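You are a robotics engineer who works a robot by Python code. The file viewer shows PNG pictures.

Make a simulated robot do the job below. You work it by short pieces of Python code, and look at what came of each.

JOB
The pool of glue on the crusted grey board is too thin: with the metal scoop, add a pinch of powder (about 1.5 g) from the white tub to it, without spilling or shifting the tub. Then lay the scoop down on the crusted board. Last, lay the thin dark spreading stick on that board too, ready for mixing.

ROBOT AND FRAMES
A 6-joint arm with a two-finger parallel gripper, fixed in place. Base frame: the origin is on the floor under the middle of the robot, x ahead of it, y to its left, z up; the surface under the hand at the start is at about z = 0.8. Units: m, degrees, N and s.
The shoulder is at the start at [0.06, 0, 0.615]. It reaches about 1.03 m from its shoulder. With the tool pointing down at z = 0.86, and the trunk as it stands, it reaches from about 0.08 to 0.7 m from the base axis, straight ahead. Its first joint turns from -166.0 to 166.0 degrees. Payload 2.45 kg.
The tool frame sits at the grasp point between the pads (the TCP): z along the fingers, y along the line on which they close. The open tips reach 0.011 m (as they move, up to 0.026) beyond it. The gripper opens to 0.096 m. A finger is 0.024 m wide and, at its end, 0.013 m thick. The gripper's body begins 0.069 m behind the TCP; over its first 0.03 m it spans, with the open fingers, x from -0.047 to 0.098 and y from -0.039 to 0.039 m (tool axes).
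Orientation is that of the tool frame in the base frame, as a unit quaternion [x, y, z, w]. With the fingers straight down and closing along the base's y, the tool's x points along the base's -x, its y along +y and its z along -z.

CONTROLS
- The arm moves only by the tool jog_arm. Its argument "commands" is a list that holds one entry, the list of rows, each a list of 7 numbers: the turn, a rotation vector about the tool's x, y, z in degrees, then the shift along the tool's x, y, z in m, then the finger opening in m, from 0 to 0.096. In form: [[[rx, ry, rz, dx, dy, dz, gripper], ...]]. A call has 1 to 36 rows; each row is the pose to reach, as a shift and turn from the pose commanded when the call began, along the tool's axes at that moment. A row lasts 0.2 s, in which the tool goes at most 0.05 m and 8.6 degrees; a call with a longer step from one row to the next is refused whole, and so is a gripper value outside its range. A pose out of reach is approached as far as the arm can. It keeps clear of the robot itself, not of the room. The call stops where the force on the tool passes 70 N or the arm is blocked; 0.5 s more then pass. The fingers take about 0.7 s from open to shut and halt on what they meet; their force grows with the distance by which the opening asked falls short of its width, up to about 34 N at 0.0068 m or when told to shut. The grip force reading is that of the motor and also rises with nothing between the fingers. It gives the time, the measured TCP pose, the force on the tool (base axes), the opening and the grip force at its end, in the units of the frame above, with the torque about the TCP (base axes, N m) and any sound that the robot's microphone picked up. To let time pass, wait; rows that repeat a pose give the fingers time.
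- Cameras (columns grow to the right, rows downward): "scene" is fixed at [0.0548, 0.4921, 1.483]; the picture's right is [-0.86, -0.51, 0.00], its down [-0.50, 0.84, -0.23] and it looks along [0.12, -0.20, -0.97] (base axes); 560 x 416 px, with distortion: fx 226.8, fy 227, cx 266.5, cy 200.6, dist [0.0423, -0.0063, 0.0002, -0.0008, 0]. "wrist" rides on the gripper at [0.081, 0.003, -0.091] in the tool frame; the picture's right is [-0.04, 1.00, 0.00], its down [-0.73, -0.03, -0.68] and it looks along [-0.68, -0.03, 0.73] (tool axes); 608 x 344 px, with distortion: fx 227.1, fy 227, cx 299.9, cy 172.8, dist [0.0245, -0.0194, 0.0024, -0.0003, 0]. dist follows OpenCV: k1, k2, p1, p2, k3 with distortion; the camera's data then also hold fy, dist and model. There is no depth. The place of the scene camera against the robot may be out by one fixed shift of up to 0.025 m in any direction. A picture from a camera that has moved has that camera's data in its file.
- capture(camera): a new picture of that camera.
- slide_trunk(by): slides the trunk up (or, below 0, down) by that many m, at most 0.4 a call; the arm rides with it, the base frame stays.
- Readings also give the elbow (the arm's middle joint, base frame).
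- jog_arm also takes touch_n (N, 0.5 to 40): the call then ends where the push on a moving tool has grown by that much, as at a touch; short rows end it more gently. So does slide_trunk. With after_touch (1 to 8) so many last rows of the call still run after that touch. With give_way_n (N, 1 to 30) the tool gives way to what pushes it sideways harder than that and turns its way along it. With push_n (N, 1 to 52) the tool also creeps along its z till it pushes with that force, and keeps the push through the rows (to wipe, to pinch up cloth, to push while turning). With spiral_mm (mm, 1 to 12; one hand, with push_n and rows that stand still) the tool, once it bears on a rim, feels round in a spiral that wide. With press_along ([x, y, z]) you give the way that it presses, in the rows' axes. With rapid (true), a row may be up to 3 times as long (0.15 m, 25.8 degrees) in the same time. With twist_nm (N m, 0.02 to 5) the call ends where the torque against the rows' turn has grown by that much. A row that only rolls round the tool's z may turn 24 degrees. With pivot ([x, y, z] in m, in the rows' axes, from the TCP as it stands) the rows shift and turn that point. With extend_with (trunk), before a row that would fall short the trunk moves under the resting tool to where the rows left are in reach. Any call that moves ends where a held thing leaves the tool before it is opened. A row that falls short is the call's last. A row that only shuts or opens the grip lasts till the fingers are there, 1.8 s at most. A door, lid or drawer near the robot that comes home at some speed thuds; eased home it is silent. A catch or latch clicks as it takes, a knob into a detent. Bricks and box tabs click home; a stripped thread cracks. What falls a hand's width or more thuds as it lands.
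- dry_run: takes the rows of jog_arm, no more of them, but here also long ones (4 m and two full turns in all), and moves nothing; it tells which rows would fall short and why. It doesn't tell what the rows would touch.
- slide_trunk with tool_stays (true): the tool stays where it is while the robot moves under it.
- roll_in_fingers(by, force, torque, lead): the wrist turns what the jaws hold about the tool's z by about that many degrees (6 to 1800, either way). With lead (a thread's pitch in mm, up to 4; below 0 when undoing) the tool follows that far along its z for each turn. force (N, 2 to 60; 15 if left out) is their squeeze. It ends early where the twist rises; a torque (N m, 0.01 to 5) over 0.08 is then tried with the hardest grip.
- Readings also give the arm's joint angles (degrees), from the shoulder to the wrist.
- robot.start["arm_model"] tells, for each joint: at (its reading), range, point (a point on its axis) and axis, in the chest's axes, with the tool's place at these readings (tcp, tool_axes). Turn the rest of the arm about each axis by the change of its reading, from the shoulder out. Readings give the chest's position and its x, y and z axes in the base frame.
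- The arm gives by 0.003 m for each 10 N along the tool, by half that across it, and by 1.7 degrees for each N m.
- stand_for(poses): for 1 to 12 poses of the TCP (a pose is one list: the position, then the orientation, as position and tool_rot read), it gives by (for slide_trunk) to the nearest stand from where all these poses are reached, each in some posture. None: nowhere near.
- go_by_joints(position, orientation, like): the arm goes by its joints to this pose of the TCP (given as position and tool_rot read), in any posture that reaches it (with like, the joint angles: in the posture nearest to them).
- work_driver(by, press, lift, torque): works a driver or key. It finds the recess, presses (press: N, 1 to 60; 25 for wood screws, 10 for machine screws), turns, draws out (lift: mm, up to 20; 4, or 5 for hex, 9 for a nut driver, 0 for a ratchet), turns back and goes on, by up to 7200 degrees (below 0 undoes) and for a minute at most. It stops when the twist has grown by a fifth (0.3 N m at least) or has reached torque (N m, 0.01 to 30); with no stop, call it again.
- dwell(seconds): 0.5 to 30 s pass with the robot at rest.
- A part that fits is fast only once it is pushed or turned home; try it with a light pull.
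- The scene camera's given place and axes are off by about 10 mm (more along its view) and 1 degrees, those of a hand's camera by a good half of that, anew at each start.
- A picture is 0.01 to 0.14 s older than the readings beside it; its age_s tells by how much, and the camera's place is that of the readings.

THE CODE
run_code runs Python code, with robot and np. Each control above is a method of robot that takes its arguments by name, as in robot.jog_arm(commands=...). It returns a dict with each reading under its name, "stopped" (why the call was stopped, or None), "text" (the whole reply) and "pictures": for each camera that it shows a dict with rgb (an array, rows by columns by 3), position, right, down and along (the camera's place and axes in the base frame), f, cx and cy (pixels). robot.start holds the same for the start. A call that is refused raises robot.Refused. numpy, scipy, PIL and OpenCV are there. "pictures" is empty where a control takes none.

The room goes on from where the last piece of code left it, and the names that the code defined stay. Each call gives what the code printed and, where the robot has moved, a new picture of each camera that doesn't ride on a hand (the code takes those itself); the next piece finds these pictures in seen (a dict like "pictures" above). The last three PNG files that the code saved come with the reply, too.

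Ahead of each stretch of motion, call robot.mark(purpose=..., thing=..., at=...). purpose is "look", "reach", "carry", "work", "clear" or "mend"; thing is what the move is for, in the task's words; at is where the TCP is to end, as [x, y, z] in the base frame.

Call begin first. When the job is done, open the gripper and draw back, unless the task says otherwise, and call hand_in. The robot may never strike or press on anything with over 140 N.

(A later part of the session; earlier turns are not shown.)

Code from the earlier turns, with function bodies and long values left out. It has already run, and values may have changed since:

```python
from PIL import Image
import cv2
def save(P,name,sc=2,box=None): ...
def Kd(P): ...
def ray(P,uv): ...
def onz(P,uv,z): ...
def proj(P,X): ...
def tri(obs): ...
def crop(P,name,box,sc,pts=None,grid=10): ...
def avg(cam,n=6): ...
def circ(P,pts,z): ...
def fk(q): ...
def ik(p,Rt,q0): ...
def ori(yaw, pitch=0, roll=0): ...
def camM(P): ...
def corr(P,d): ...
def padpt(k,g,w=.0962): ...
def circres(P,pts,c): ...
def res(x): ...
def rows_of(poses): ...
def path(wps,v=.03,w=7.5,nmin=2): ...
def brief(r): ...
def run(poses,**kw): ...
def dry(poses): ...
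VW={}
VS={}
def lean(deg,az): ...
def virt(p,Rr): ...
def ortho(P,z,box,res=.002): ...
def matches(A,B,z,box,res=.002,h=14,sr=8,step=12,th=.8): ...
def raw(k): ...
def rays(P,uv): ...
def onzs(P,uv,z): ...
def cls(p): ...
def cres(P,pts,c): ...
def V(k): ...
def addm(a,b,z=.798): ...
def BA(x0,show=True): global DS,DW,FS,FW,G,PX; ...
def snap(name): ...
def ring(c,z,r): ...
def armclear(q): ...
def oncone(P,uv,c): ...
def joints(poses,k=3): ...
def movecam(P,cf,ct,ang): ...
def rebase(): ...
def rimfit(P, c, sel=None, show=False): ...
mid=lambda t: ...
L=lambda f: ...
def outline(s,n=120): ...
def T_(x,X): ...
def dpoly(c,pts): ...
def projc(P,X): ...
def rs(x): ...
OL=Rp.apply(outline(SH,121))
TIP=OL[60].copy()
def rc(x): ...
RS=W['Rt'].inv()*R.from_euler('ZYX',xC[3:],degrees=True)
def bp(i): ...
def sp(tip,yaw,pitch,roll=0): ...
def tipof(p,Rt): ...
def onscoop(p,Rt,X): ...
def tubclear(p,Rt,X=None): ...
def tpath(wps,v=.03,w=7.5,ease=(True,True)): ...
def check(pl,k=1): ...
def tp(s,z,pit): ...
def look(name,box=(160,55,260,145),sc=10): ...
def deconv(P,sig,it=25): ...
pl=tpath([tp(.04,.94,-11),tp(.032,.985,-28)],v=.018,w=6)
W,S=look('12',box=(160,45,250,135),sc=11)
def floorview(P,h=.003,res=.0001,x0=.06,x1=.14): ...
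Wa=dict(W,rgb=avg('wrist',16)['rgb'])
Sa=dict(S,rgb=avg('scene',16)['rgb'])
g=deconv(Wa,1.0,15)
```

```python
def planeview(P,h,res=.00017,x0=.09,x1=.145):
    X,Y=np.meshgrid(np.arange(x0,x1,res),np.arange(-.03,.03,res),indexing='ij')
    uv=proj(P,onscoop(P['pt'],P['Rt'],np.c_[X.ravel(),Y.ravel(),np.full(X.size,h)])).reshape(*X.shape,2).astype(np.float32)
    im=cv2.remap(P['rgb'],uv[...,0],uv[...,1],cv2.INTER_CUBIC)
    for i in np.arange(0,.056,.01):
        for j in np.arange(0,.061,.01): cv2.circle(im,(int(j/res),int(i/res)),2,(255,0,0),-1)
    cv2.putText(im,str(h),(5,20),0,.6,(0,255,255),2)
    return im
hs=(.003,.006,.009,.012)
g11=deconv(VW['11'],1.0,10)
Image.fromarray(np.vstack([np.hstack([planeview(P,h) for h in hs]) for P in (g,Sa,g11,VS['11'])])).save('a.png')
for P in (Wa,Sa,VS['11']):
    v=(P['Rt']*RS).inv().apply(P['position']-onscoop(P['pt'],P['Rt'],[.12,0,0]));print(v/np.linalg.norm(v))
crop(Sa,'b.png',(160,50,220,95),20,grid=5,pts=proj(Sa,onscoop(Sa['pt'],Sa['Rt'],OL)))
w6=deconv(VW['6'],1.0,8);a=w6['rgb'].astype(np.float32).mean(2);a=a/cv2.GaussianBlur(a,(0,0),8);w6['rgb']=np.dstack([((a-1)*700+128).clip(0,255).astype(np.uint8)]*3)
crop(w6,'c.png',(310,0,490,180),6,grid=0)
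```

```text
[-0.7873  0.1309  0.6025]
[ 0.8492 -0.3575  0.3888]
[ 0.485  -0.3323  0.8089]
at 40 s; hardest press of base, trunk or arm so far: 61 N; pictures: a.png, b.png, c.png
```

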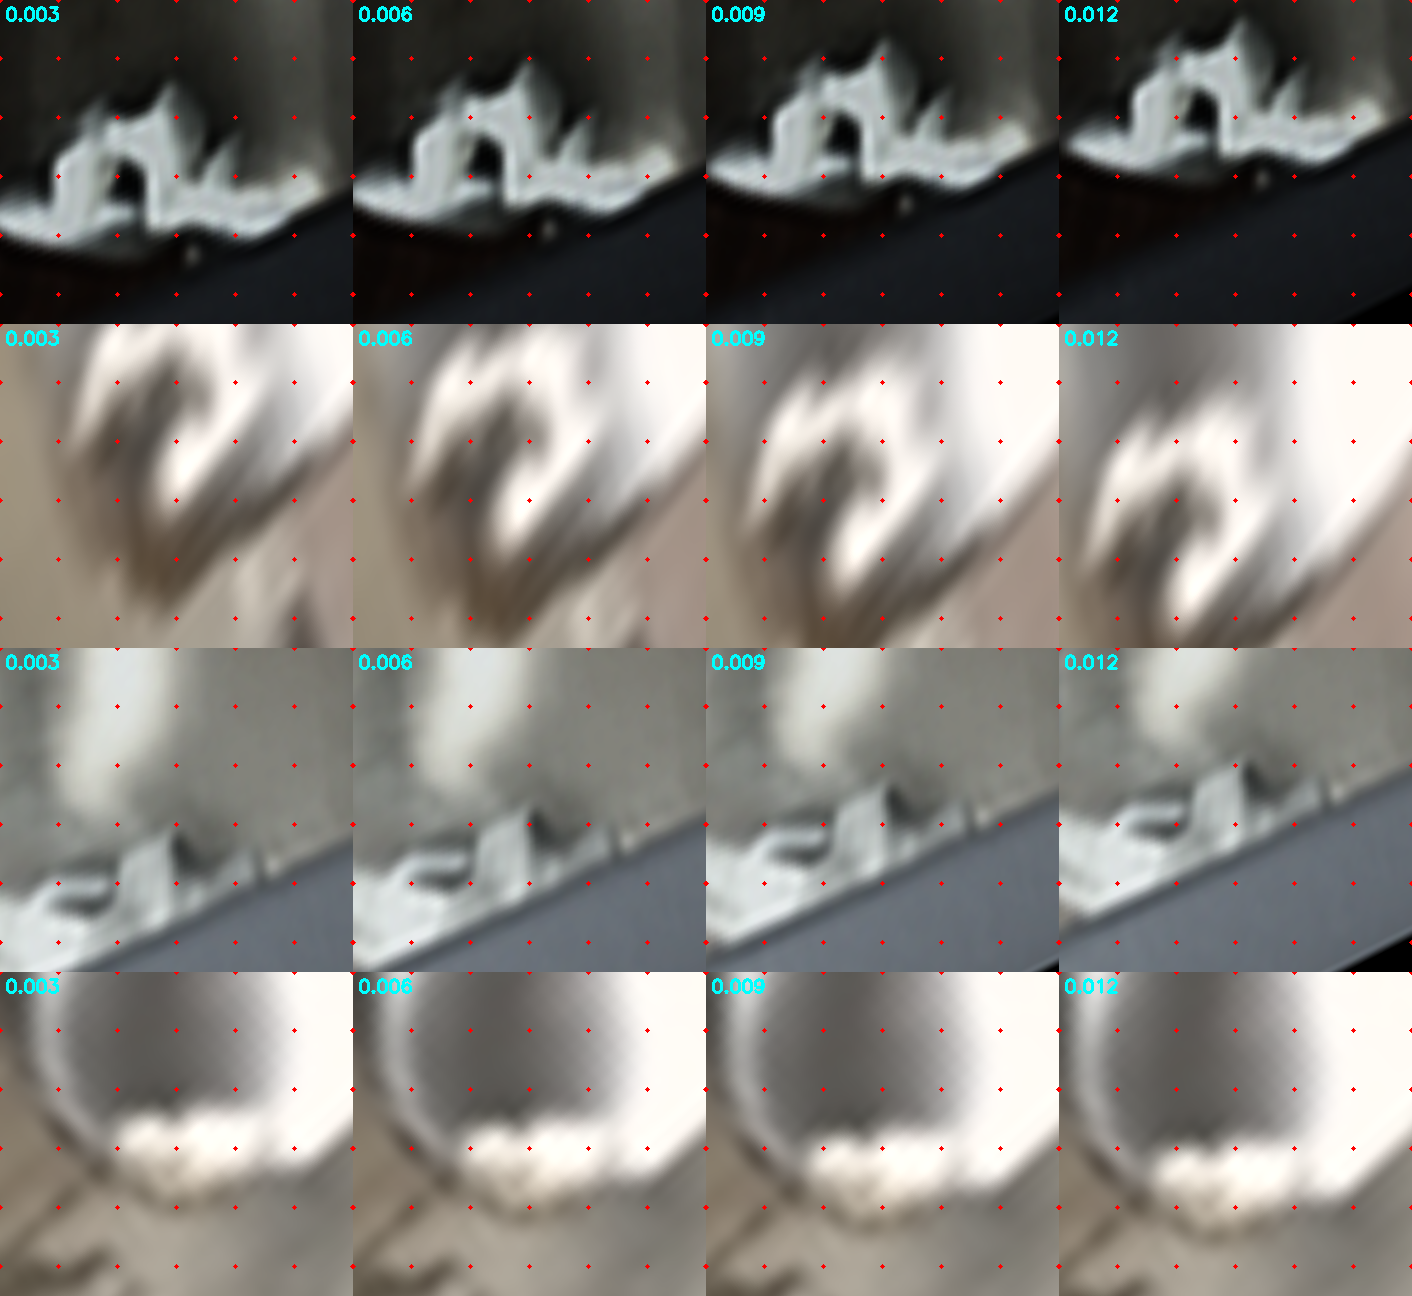

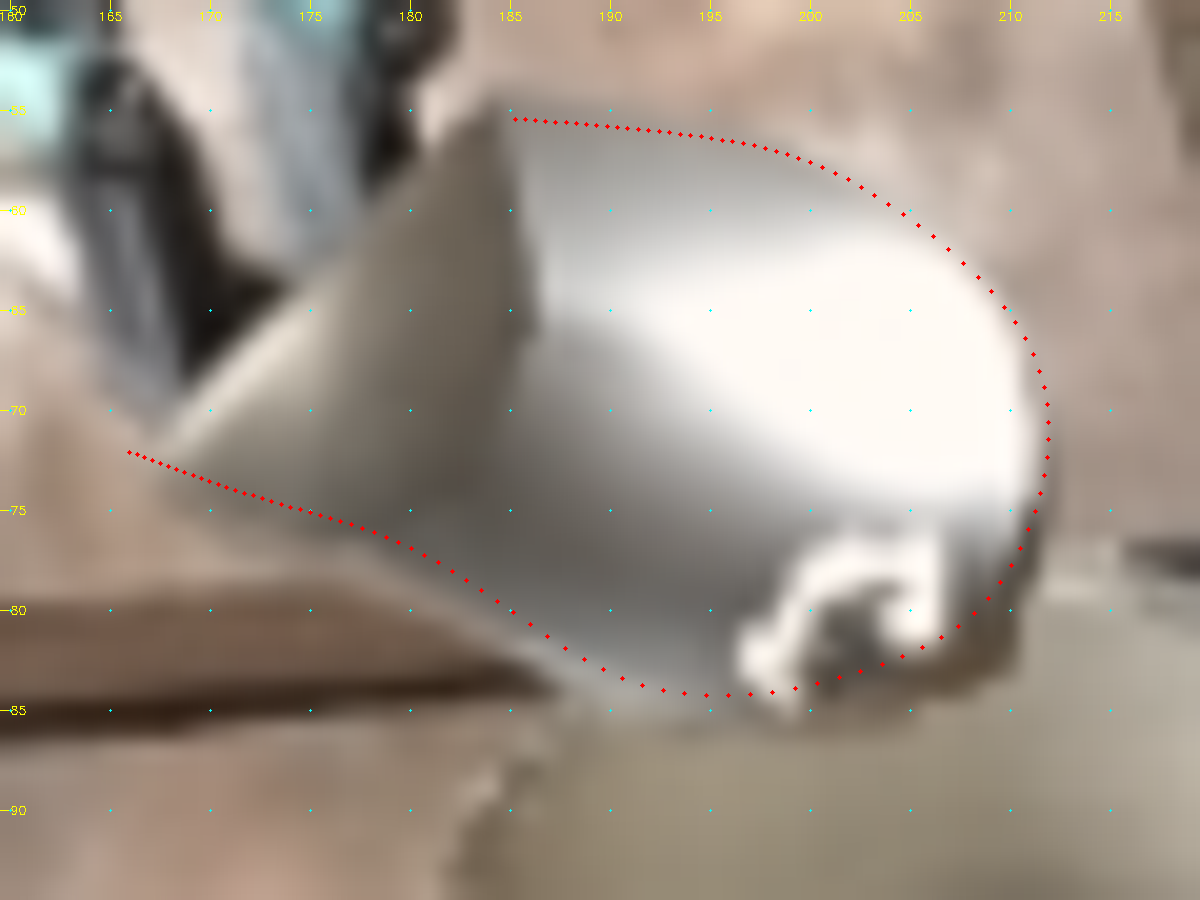

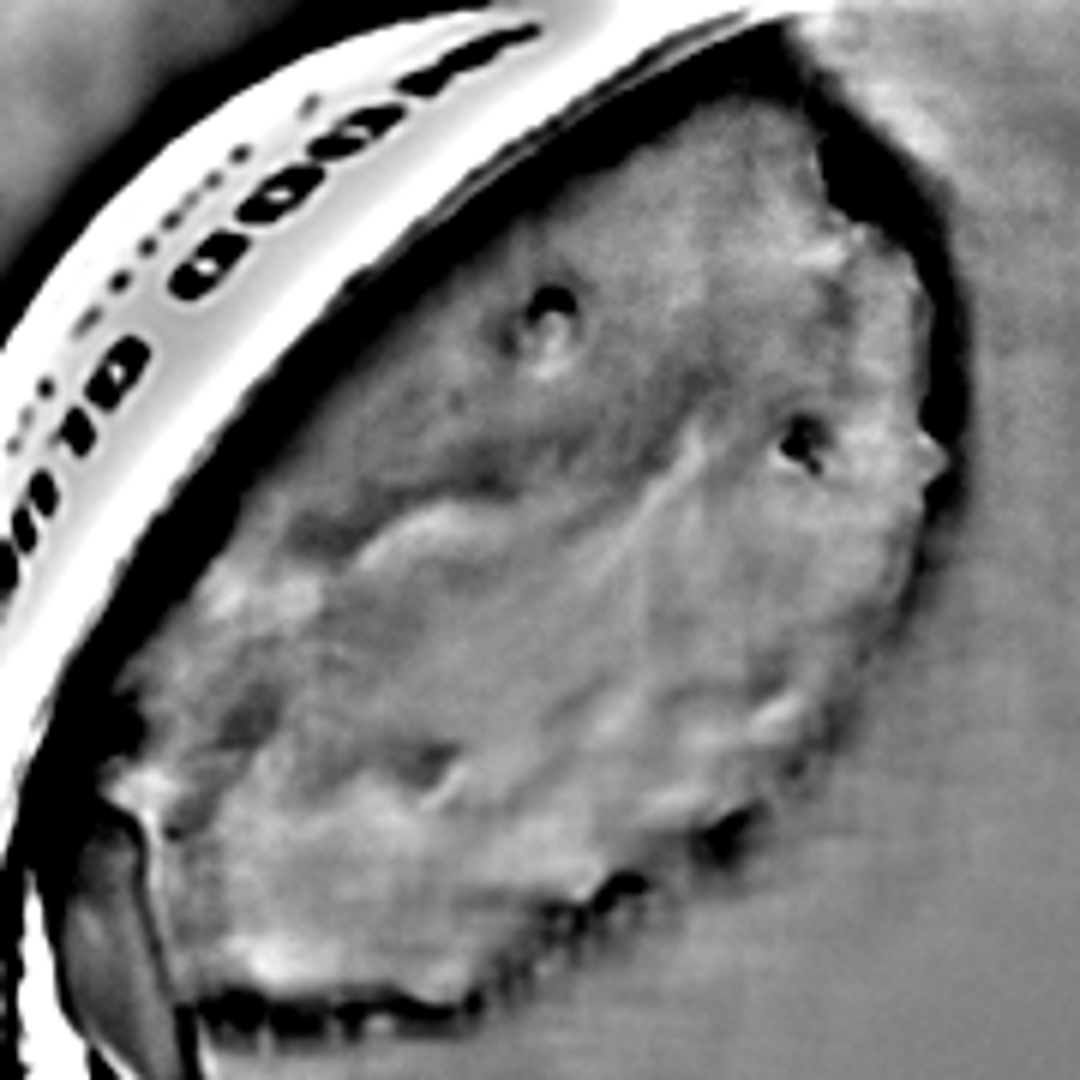

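```python
S0c=VS['0']
for uv in ((322,205),(345,183),(372,158)):
    print([onz(S0c,uv,z)[:2].round(3) for z in (.3,.5,.7,.9,1.1)])
print([onz(VW['4'],uv,z)[:2].round(3) for uv in ((362,240),(376,290)) for z in (.6,.7,.8)])
for uv in ((368,70),(385,170),(483,148),(440,20)): print([onz(S0c,uv,z)[:2].round(3) for z in (1.1,1.15,1.2,1.25)])
POOL=np.array([.2085,.489])
print(onzs(S0c,[(195,230),(240,225),(218,208),(216,247),(217.3,227)],.808))
w1=[[.33,.32,.985,180,-20,0],[.235,.465,.965,193,-8,0]]
w2=[[.222,.487,.87,195,8,0],[.22,.489,.832,195,30,0],[.22,.489,.826,195,62,0]]
pl=tpath(w1+w2,v=.025,w=7);check(pl,2);dry(pl)
```

```text
[array([-0.077,  0.108]), array([-0.054,  0.175]), array([-0.03 ,  0.242]), array([-0.006,  0.309]), array([0.018, 0.376])]
[array([-0.128, -0.062]), array([-0.095,  0.034]), array([-0.063,  0.131]), array([-0.031,  0.227]), array([0.002, 0.324])]
[array([-0.192, -0.267]), array([-0.148, -0.135]), array([-0.105, -0.003]), array([-0.061,  0.129]), array([-0.018,  0.261])]
[array([-0.127,  0.117]), array([0.03 , 0.174]), array([0.187, 0.232]), array([-0.532, -0.001]), array([-0.278,  0.084]), array([-0.024,  0.17 ])]
[array([0.062, 0.106]), array([0.061, 0.161]), array([0.061, 0.216]), array([0.061, 0.271])]
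[array([-0.045,  0.27 ]), array([-0.03 ,  0.302]), array([-0.015,  0.334]), array([-0.001,  0.365])]
[array([-0.169,  0.151]), array([-0.136,  0.2  ]), array([-0.104,  0.249]), array([-0.072,  0.297])]
[array([-0.01 , -0.067]), array([0.   , 0.012]), array([0.01 , 0.092]), array([0.02 , 0.172])]
[[0.2579 0.5247 0.808 ]
 [0.1573 0.4493 0.808 ]
 [0.2377 0.4397 0.808 ]
 [0.1818 0.5341 0.808 ]
 [0.2093 0.4864 0.808 ]]
0 [  0.378   0.215   0.985 170.779 -27.411   0.   ] [ -14.   13.    0.   62.   18.  104. -149.] 0.0 [0.231 0.197] 1.011 scoop 0.0298 body 0.113 low 0.9172
2 [  0.363   0.252   0.985 174.038 -24.891   0.   ] [ -20.   13.    0.   60.   17.  102. -147.] 0.0 [0.228 0.193] 1.011 scoop 0.0348 body 0.119 low 0.9223
4 [  0.345   0.291   0.985 177.412 -22.173   0.   ] [ -26.   13.    0.   59.   15.  100. -145.] 0.0 [0.223 0.191] 1.01 scoop 0.0438 body 0.127 low 0.9278
6 [  0.325   0.328   0.985 180.736 -19.4     0.   ] [ -32.   14.    0.   56.   13.   99. -143.] 0.0 [0.218 0.19 ] 1.008 scoop 0.064 body 0.127 low 0.9336
8 [  0.3     0.369   0.983 184.382 -16.911   0.   ] [ -39.   15.    0.   54.   11.   97. -141.] 0.0 [0.212 0.189] 1.004 scoop 0.0966 body 0.134 low 0.9372
10 [  0.273   0.41    0.979 188.062 -14.437   0.   ] [ -46.   17.    0.   51.    9.   96. -139.] 0.0 [0.206 0.189] 1.0 scoop 0.1378 body 0.155 low 0.9385
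12 [  0.248   0.445   0.973 191.19  -11.437   0.   ] [ -52.   19.    0.   48.    6.   95. -137.] 0.0 [0.202 0.192] 0.994 scoop 0.1773 body 0.182 low 0.9386
14 [  0.234   0.467   0.963 193.198  -7.337   0.   ] [ -56.   19.    0.   48.    3.   91. -137.] 0.0 [0.208 0.199] 0.994 scoop 0.2036 body 0.202 low 0.938
16 [  0.226   0.481   0.913 194.527  -0.095   0.   ] [ -59.   14.    0.   62.   -3.   77. -136.] 0.0 [0.238 0.219] 1.008 scoop 0.2104 body 0.197 low 0.905
18 [  0.222   0.487   0.864 195.      9.927   0.   ] [ -64.    9.    0.   75.  -12.   63. -131.] 0.0 [0.269 0.232] 1.019 scoop 0.214 body 0.193 low 0.8598
20 [  0.22    0.489   0.837 195.     24.187   0.   ] [ -70.    3.    0.   86.  -30.   52. -119.] 0.0 [0.297 0.25 ] 1.028 scoop 0.2164 body 0.196 low 0.8356
22 [  0.22    0.489   0.829 195.     38.491   0.   ] [ -76.   -2.    0.   94.  -53.   48. -103.] 0.0 [0.316 0.27 ] 1.031 scoop 0.2196 body 0.203 low 0.8293
24 [  0.22    0.489   0.827 195.     52.526  -0.   ] [-83.  -5.   0. 102. -76.  51. -86.] 0.0 [0.327 0.286] 1.032 scoop 0.2246 body 0.211 low 0.8266
26 [  0.22    0.489   0.826 195.     62.      0.   ] [-87.  -6.   0. 107. -90.  55. -77.] 0.0 [0.33  0.294] 1.032 scoop 0.229 body 0.218 low 0.826
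27 every row is in reach
at 40 s; hardest press of base, trunk or arm so far: 61 N; pictures: scene
```

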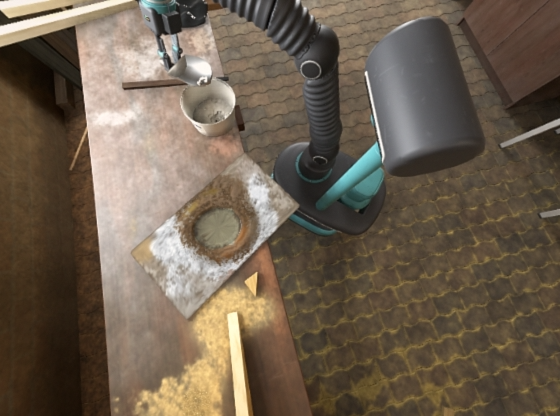

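```python
pl=tpath(w1,v=.025,w=7)
robot.mark(purpose='carry',thing='powder in the metal scoop',at=pl[-1][0].tolist())
r=run(pl);W,S=look('13',box=(135,160,245,250),sc=10)
g=deconv(W,1.0,12);g['rgb']=((g['rgb']/255.)**1.8*255).astype(np.uint8)
Image.fromarray(np.hstack([floorview(g),floorview(S)])).save('c.png')
```

```text
time_s: 43.6
position: [0.3865, 0.494, 0.9731]
tool_rot: [0.976, 0.108, 0.101, -0.158]
force: [-0.6, -0.4, -1.3]
moment: [0.02, -0.08, -0.01]
width: 0.0187
gripper_force: 33.9
joint angles: [-55.4, 18.5, 0.0, 49.2, 3.1, 90.8, -136.7]
elbow: [0.1575, 0.1395, 0.997]
joints allow a turn about the tool's z of: [300.0, -30.0]
trunk travel left (down, up): [-0.15, 0.0]
chest position: [0.0002, 0.0007, 0.614]
chest axes: [[1.0, 0.0, 0.0], [0.0, 1.0, -0.0003], [0.0, 0.0003, 1.0]]
hardest press of base, trunk or arm so far: 61 N
err [-0.002  -0.0008 -0.0004] [ 0.2  -0.41  0.08]
tip [  0.2317   0.464    0.962  193.2398  -7.7326  -0.1617]
at 44 s; hardest press of base, trunk or arm so far: 61 N; pictures: scene, a.png, b.png, c.png
```

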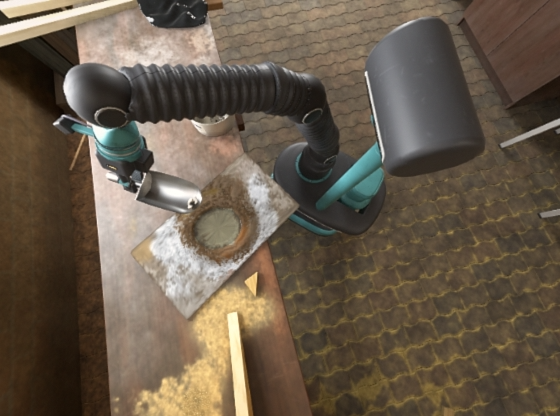

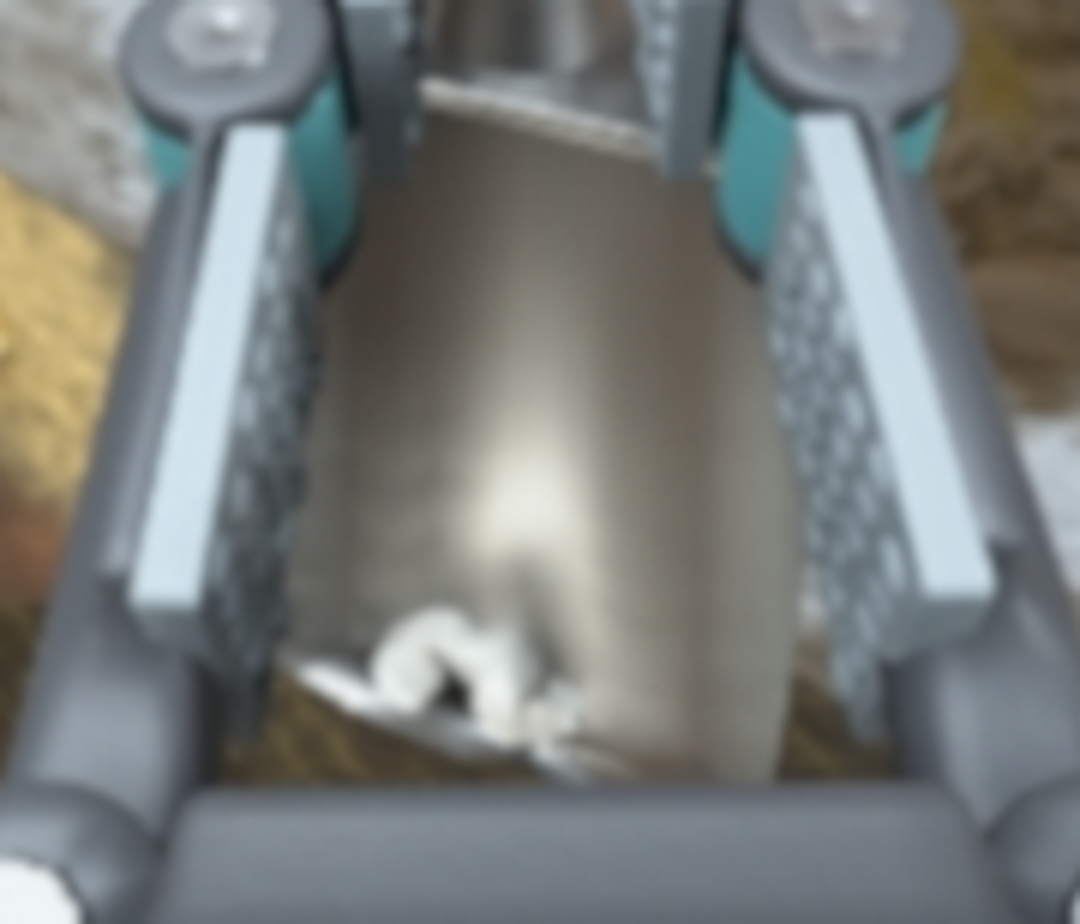

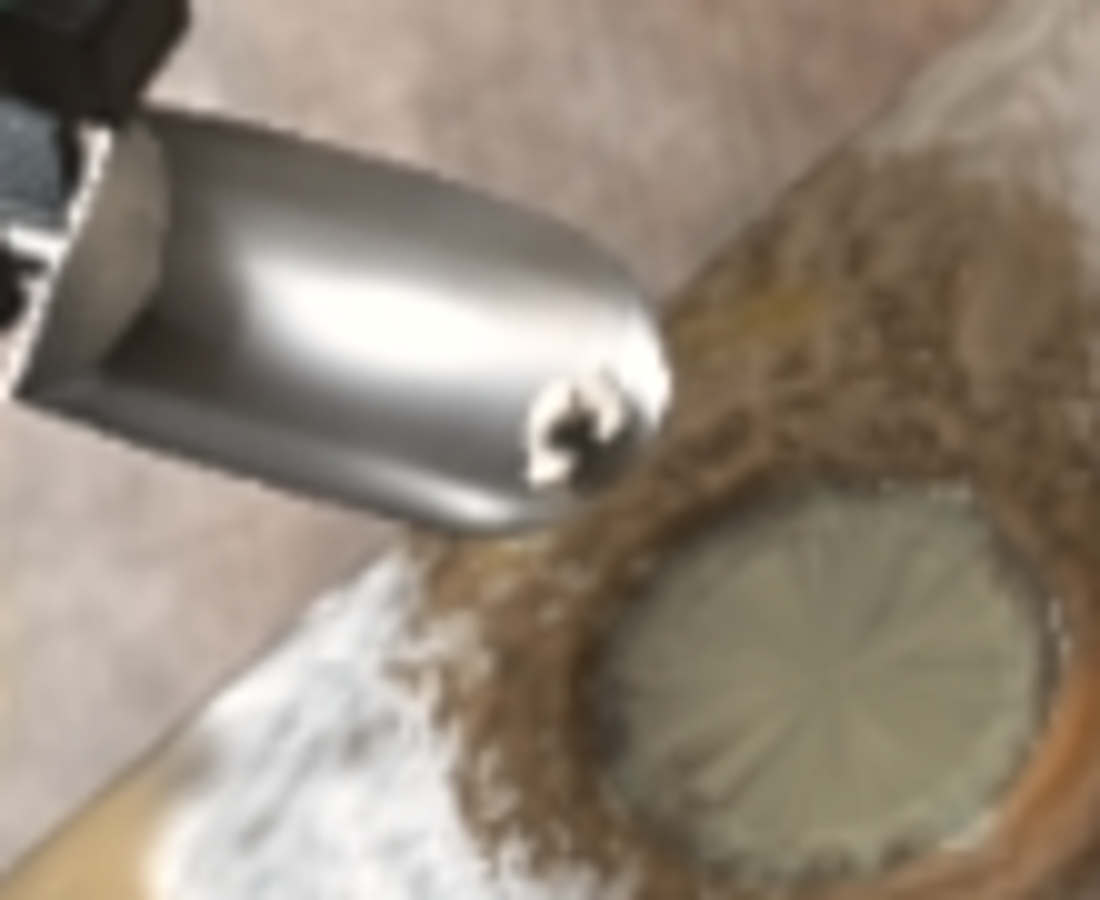

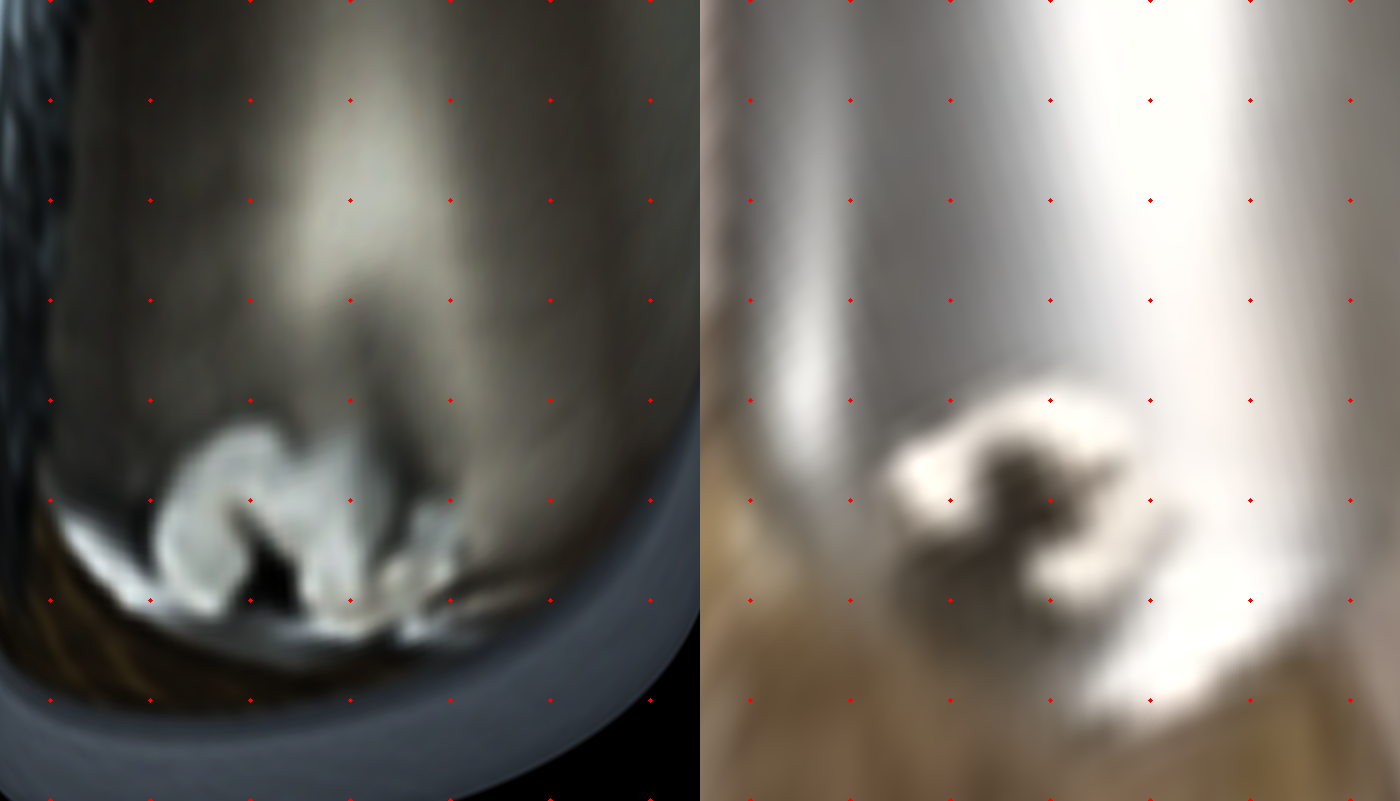

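```python
w2=[[.226,.486,.875,195,8,0],[.222,.488,.834,195,30,0],[.221,.488,.826,195,52,0]]
pl=tpath(w2,v=.02,w=6);check(pl,3)
robot.mark(purpose='work',thing='powder into the pool of glue',at=pl[-1][0].tolist())
r=run(pl);W,S=look('14',box=(160,175,270,265),sc=10)
crop(W,'c.png',(0,0,608,344),2,grid=0)
```

```text
0 [  0.234   0.468   0.955 193.282  -7.072   0.   ] [ -56.   18.    0.   50.    3.   89. -137.] 0.0 [0.212 0.201] 0.996 scoop 0.2017 body 0.198 low 0.9308
3 [  0.228   0.482   0.899 194.734   1.754   0.   ] [ -60.   13.    0.   65.   -4.   74. -136.] 0.0 [0.244 0.219] 1.01 scoop 0.2092 body 0.193 low 0.8912
6 [  0.224   0.487   0.856 195.     15.222   0.   ] [ -65.    7.    0.   79.  -18.   59. -128.] 0.0 [0.279 0.239] 1.023 scoop 0.2132 body 0.192 low 0.853
9 [  0.222   0.488   0.832 195.     33.046   0.   ] [ -73.   -0.    0.   91.  -44.   49. -110.] 0.0 [0.31  0.262] 1.03 scoop 0.2167 body 0.198 low 0.8321
12 [  0.221   0.488   0.826 195.     49.454   0.   ] [-81.  -4.   0. 101. -71.  49. -90.] 0.0 [0.325 0.282] 1.032 scoop 0.2219 body 0.208 low 0.8261
13 [  0.221   0.488   0.826 195.     52.      0.   ] [-83.  -5.   0. 102. -75.  50. -87.] 0.0 [0.327 0.284] 1.032 scoop 0.2229 body 0.21 low 0.826
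time_s: 47.0
position: [0.2879, 0.499, 0.9645]
tool_rot: [0.776, 0.174, 0.571, -0.204]
force: [-0.3, 0.1, -1.0]
moment: [-0.02, 0.0, 0.0]
width: 0.0187
gripper_force: 34.1
joint angles: [-83.2, -5.2, 0.0, 102.7, -76.3, 50.5, -85.8]
elbow: [0.0598, 0.0033, 1.0322]
joints allow a turn about the tool's z of: [250.0, -80.0]
trunk travel left (down, up): [-0.15, 0.0]
chest position: [0.0002, 0.0007, 0.614]
chest axes: [[1.0, 0.0, 0.0], [0.0, 1.0, -0.0003], [0.0, 0.0003, 1.0]]
hardest press of base, trunk or arm so far: 61 N
err [-0.0029 -0.002  -0.001 ] [-0.01 -0.37  0.25]
tip [  0.2178   0.4875   0.8232 195.2761  52.1239   0.2185]
at 48 s; hardest press of base, trunk or arm so far: 61 N; pictures: scene, a.png, b.png, c.png
```

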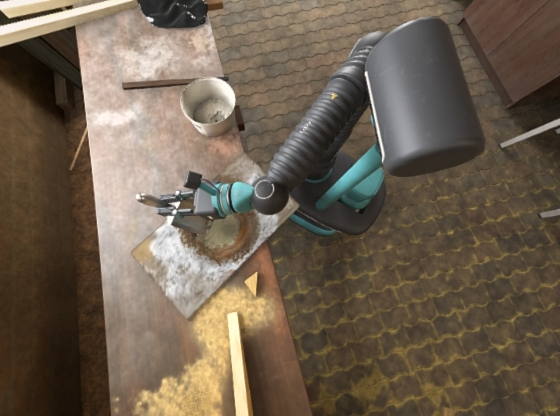

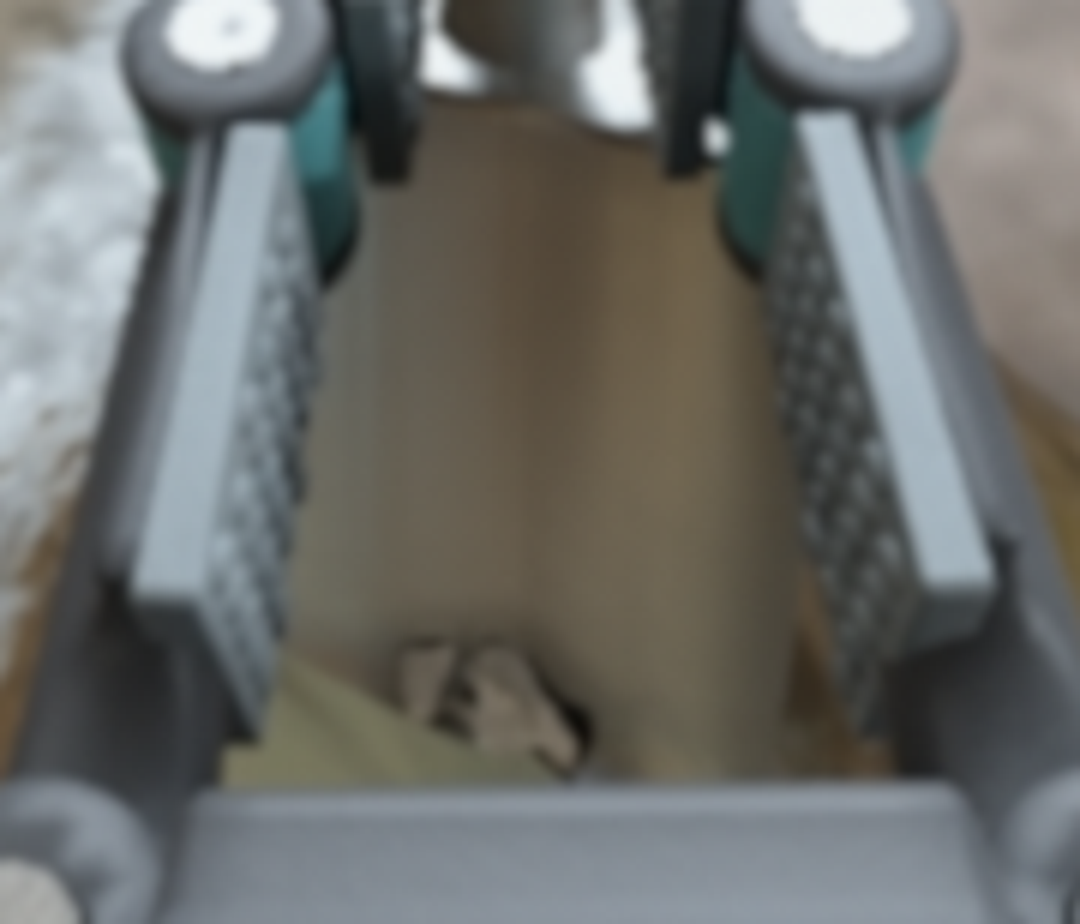

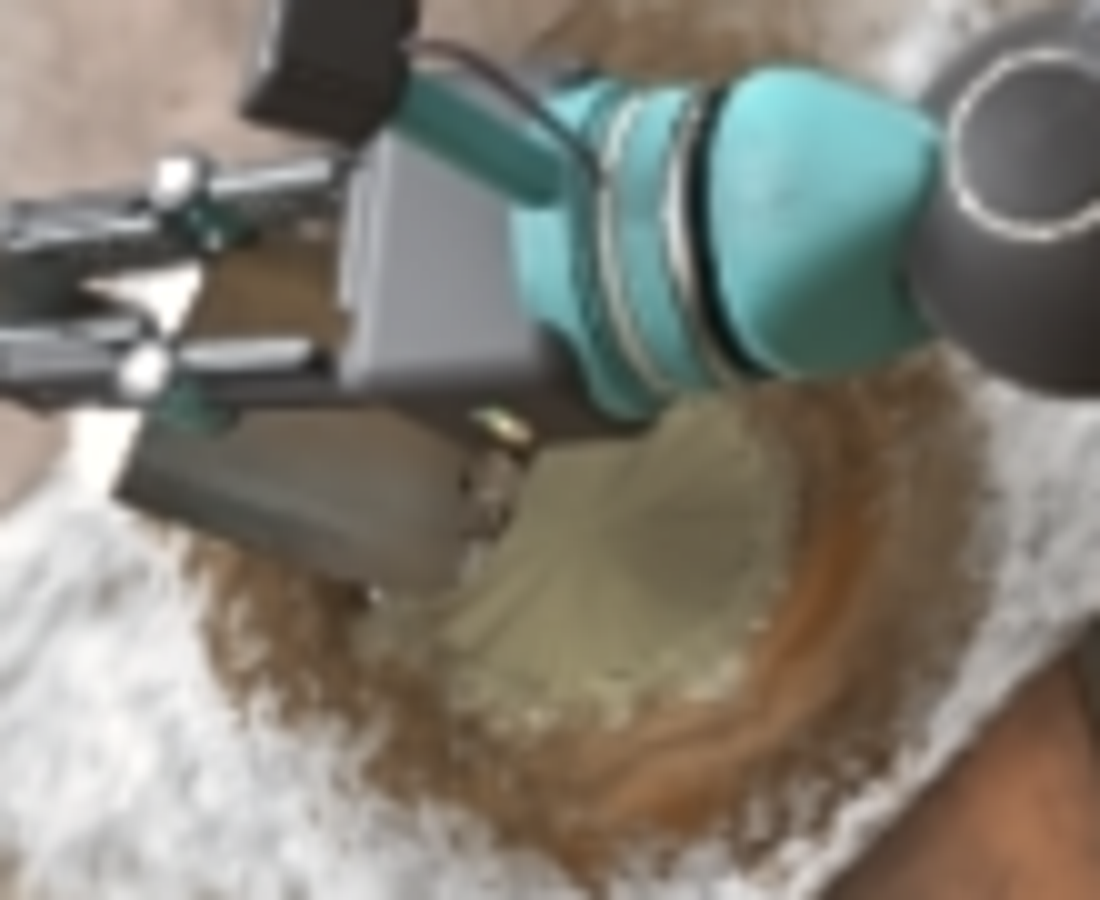

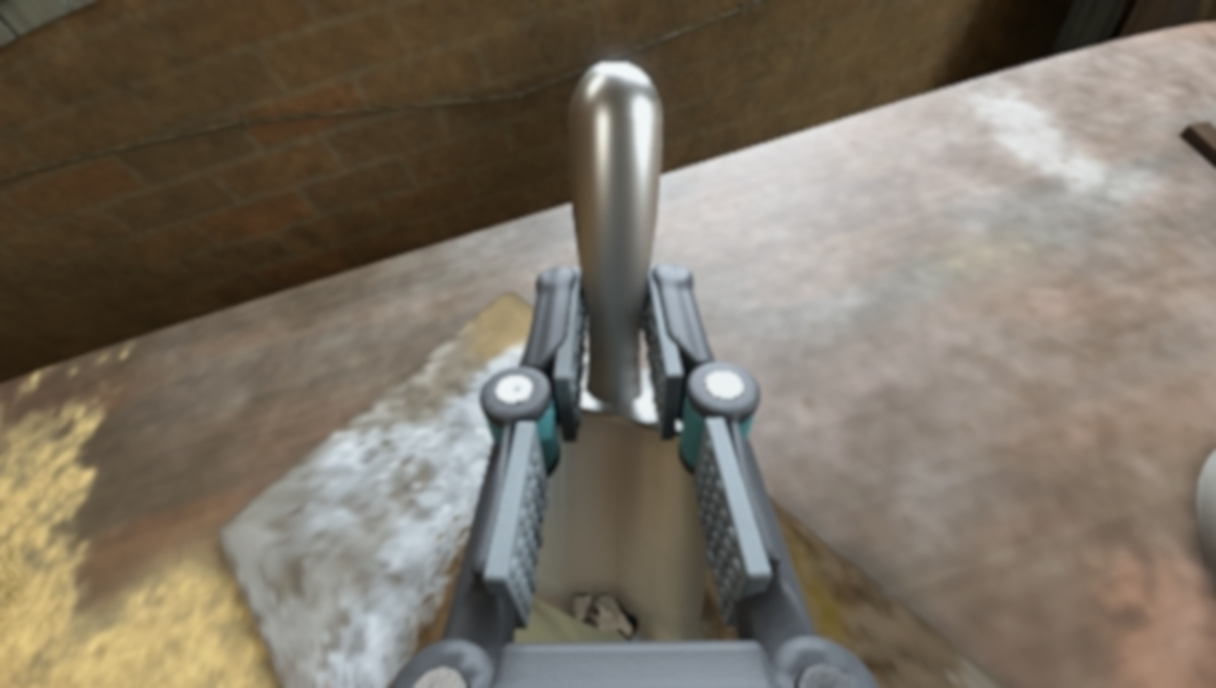

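```python
pl=tpath([[.222,.488,.826,195,73,0]],v=.02,w=4);check(pl,2)
d=robot.dry_run(commands=[rows_of(pl)])['text'];print(d)
if 'every row is in reach' in d:
    robot.mark(purpose='work',thing='powder into the pool of glue',at=pl[-1][0].tolist())
    r=run(pl);W,S=look('15',box=(160,175,270,265),sc=10)
```

```text
0 [  0.221   0.488   0.826 195.     53.658   0.   ] [-83.  -5.   0. 103. -78.  51. -85.] 0.0 [0.328 0.286] 1.032 scoop 0.2236 body 0.211 low 0.826
2 [  0.221   0.488   0.826 195.     60.658   0.   ] [-87.  -6.   0. 106. -88.  54. -78.] 0.0 [0.33  0.292] 1.032 scoop 0.2267 body 0.215 low 0.826
4 [  0.222   0.488   0.826 195.     68.026   0.   ] [-90.  -7.   0. 110. -98.  59. -72.] 0.0 [0.331 0.297] 1.032 scoop 0.2302 body 0.22 low 0.826
6 [  0.222   0.488   0.826 195.     73.     -0.   ] [ -91.   -7.    0.  113. -104.   63.  -68.] 0.0 [0.331 0.3  ] 1.032 scoop 0.2325 body 0.224 low 0.826
every row is in reach
time_s: 49.8
position: [0.2383, 0.4853, 0.9797]
tool_rot: [0.653, 0.179, 0.706, -0.206]
force: [-0.5, -0.4, -1.9]
moment: [0.0, 0.04, -0.03]
width: 0.0187
gripper_force: 33.8
joint angles: [-91.7, -7.0, 0.0, 113.6, -104.3, 63.0, -67.7]
elbow: [0.0611, -0.012, 1.0325]
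joints allow a turn about the tool's z of: [240.0, -100.0]
trunk travel left (down, up): [-0.15, 0.0]
chest position: [0.0002, 0.0007, 0.614]
chest axes: [[1.0, 0.0, 0.0], [0.0, 1.0, -0.0003], [0.0, 0.0003, 1.0]]
hardest press of base, trunk or arm so far: 61 N
err [-0.0006 -0.0016 -0.0019] [-0.05 -0.35  0.07]
tip [  0.2208   0.4869   0.8234 196.5793  73.087    1.4263]
at 57 s; hardest press of base, trunk or arm so far: 61 N; pictures: scene, a.png, b.png
```

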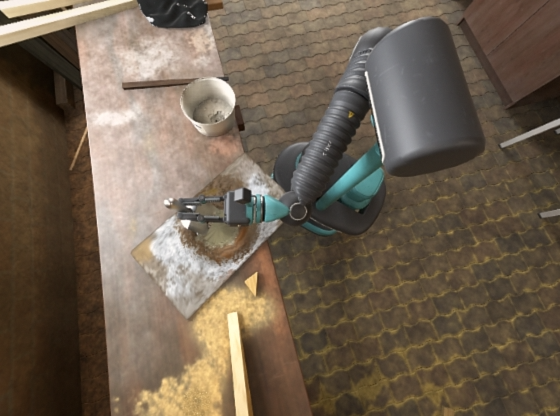

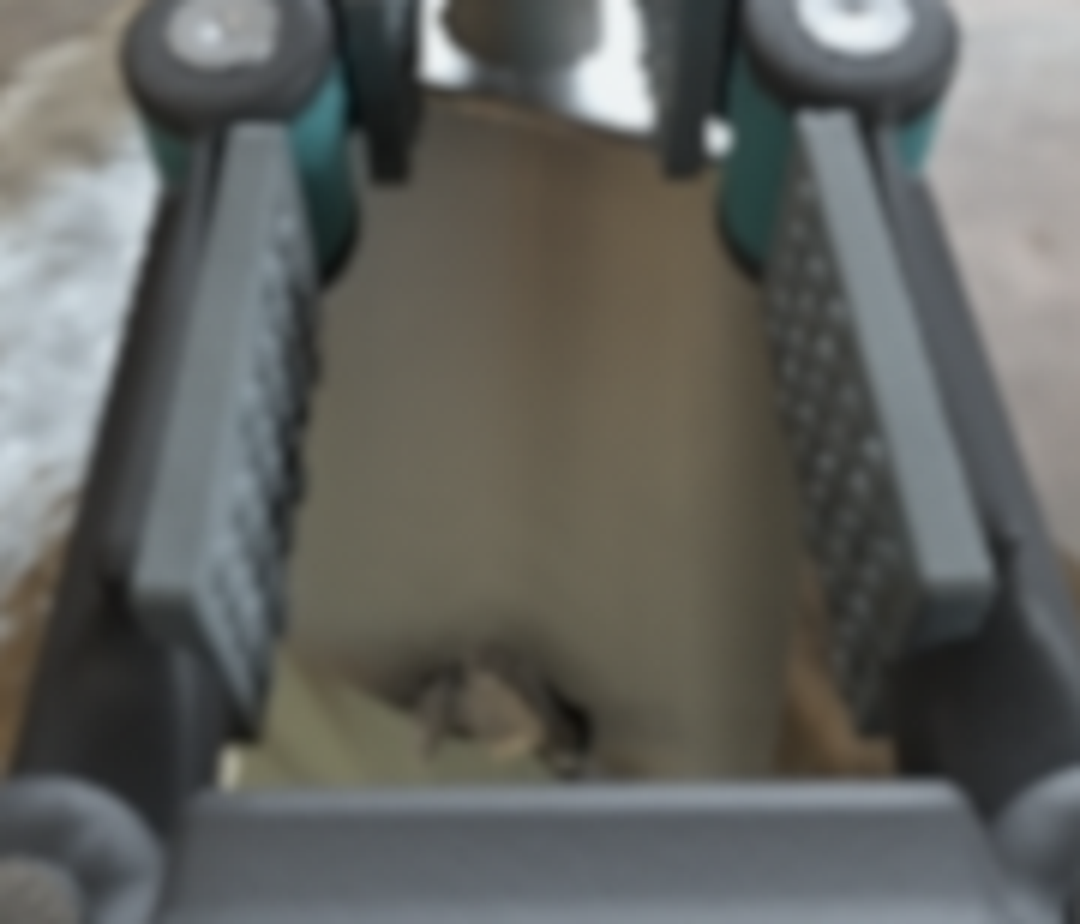

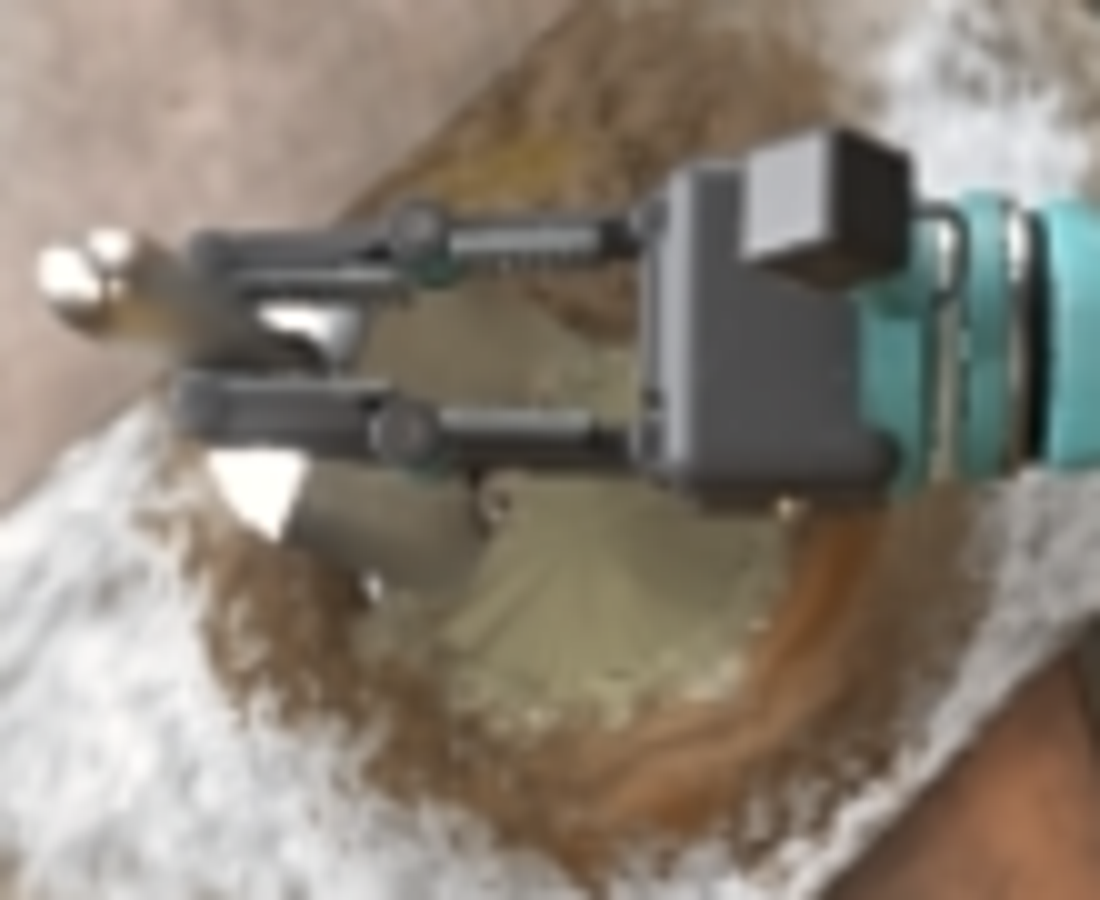

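```python
W,S=snap('15b')
def bright(P,k=1.7): return dict(P,rgb=(P['rgb']*float(k)).clip(0,255).astype(np.uint8))
ims=[]
for k in ('14','15','15b'):
    crop(bright(deconv(VW[k],1.0,10)),'t.png',(250,285,340,325),12,grid=0);ims.append(np.array(Image.open('t.png')))
Image.fromarray(np.vstack(ims)).save('t.png')
ims=[]
for k in ('14','15b'):
    crop(bright(VS[k],1.4),'u.png',(188,200,248,255),12,grid=0);ims.append(np.array(Image.open('u.png')))
Image.fromarray(np.hstack(ims)).save('u.png')
pl=tpath([[.218,.488,.826,195,100,0]],v=.02,w=4);check(pl,2);dry(pl)
```

```text
0 [  0.222   0.488   0.826 195.     74.813  -0.   ] [ -92.   -7.    0.  114. -106.   64.  -67.] 0.0 [0.331 0.301] 1.032 scoop 0.2336 body 0.225 low 0.826
2 [  0.221   0.488   0.826 195.     82.47    0.   ] [ -95.   -6.    0.  117. -114.   71.  -63.] 0.0 [0.33  0.305] 1.032 scoop 0.238 body 0.232 low 0.826
4 [  0.219   0.488   0.826  15.     89.47  180.   ] [ -97.   -5.    0.  121. -121.   78.  -60.] 0.0 [0.328 0.308] 1.032 scoop 0.2423 body 0.238 low 0.826
6 [  0.218   0.488   0.826  15.     81.813 180.   ] [ -98.   -4.    0.  125. -127.   85.  -58.] 0.0 [0.325 0.309] 1.032 scoop 0.2449 body 0.245 low 0.826
7 [   0.218    0.488    0.826   15.      80.    -180.   ] [ -98.   -3.    0.  125. -129.   87.  -57.] 0.0 [0.324 0.309] 1.032 scoop 0.2455 body 0.246 low 0.826
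8 every row is in reach
at 68 s; hardest press of base, trunk or arm so far: 61 N; pictures: scene, t.png, u.png
```

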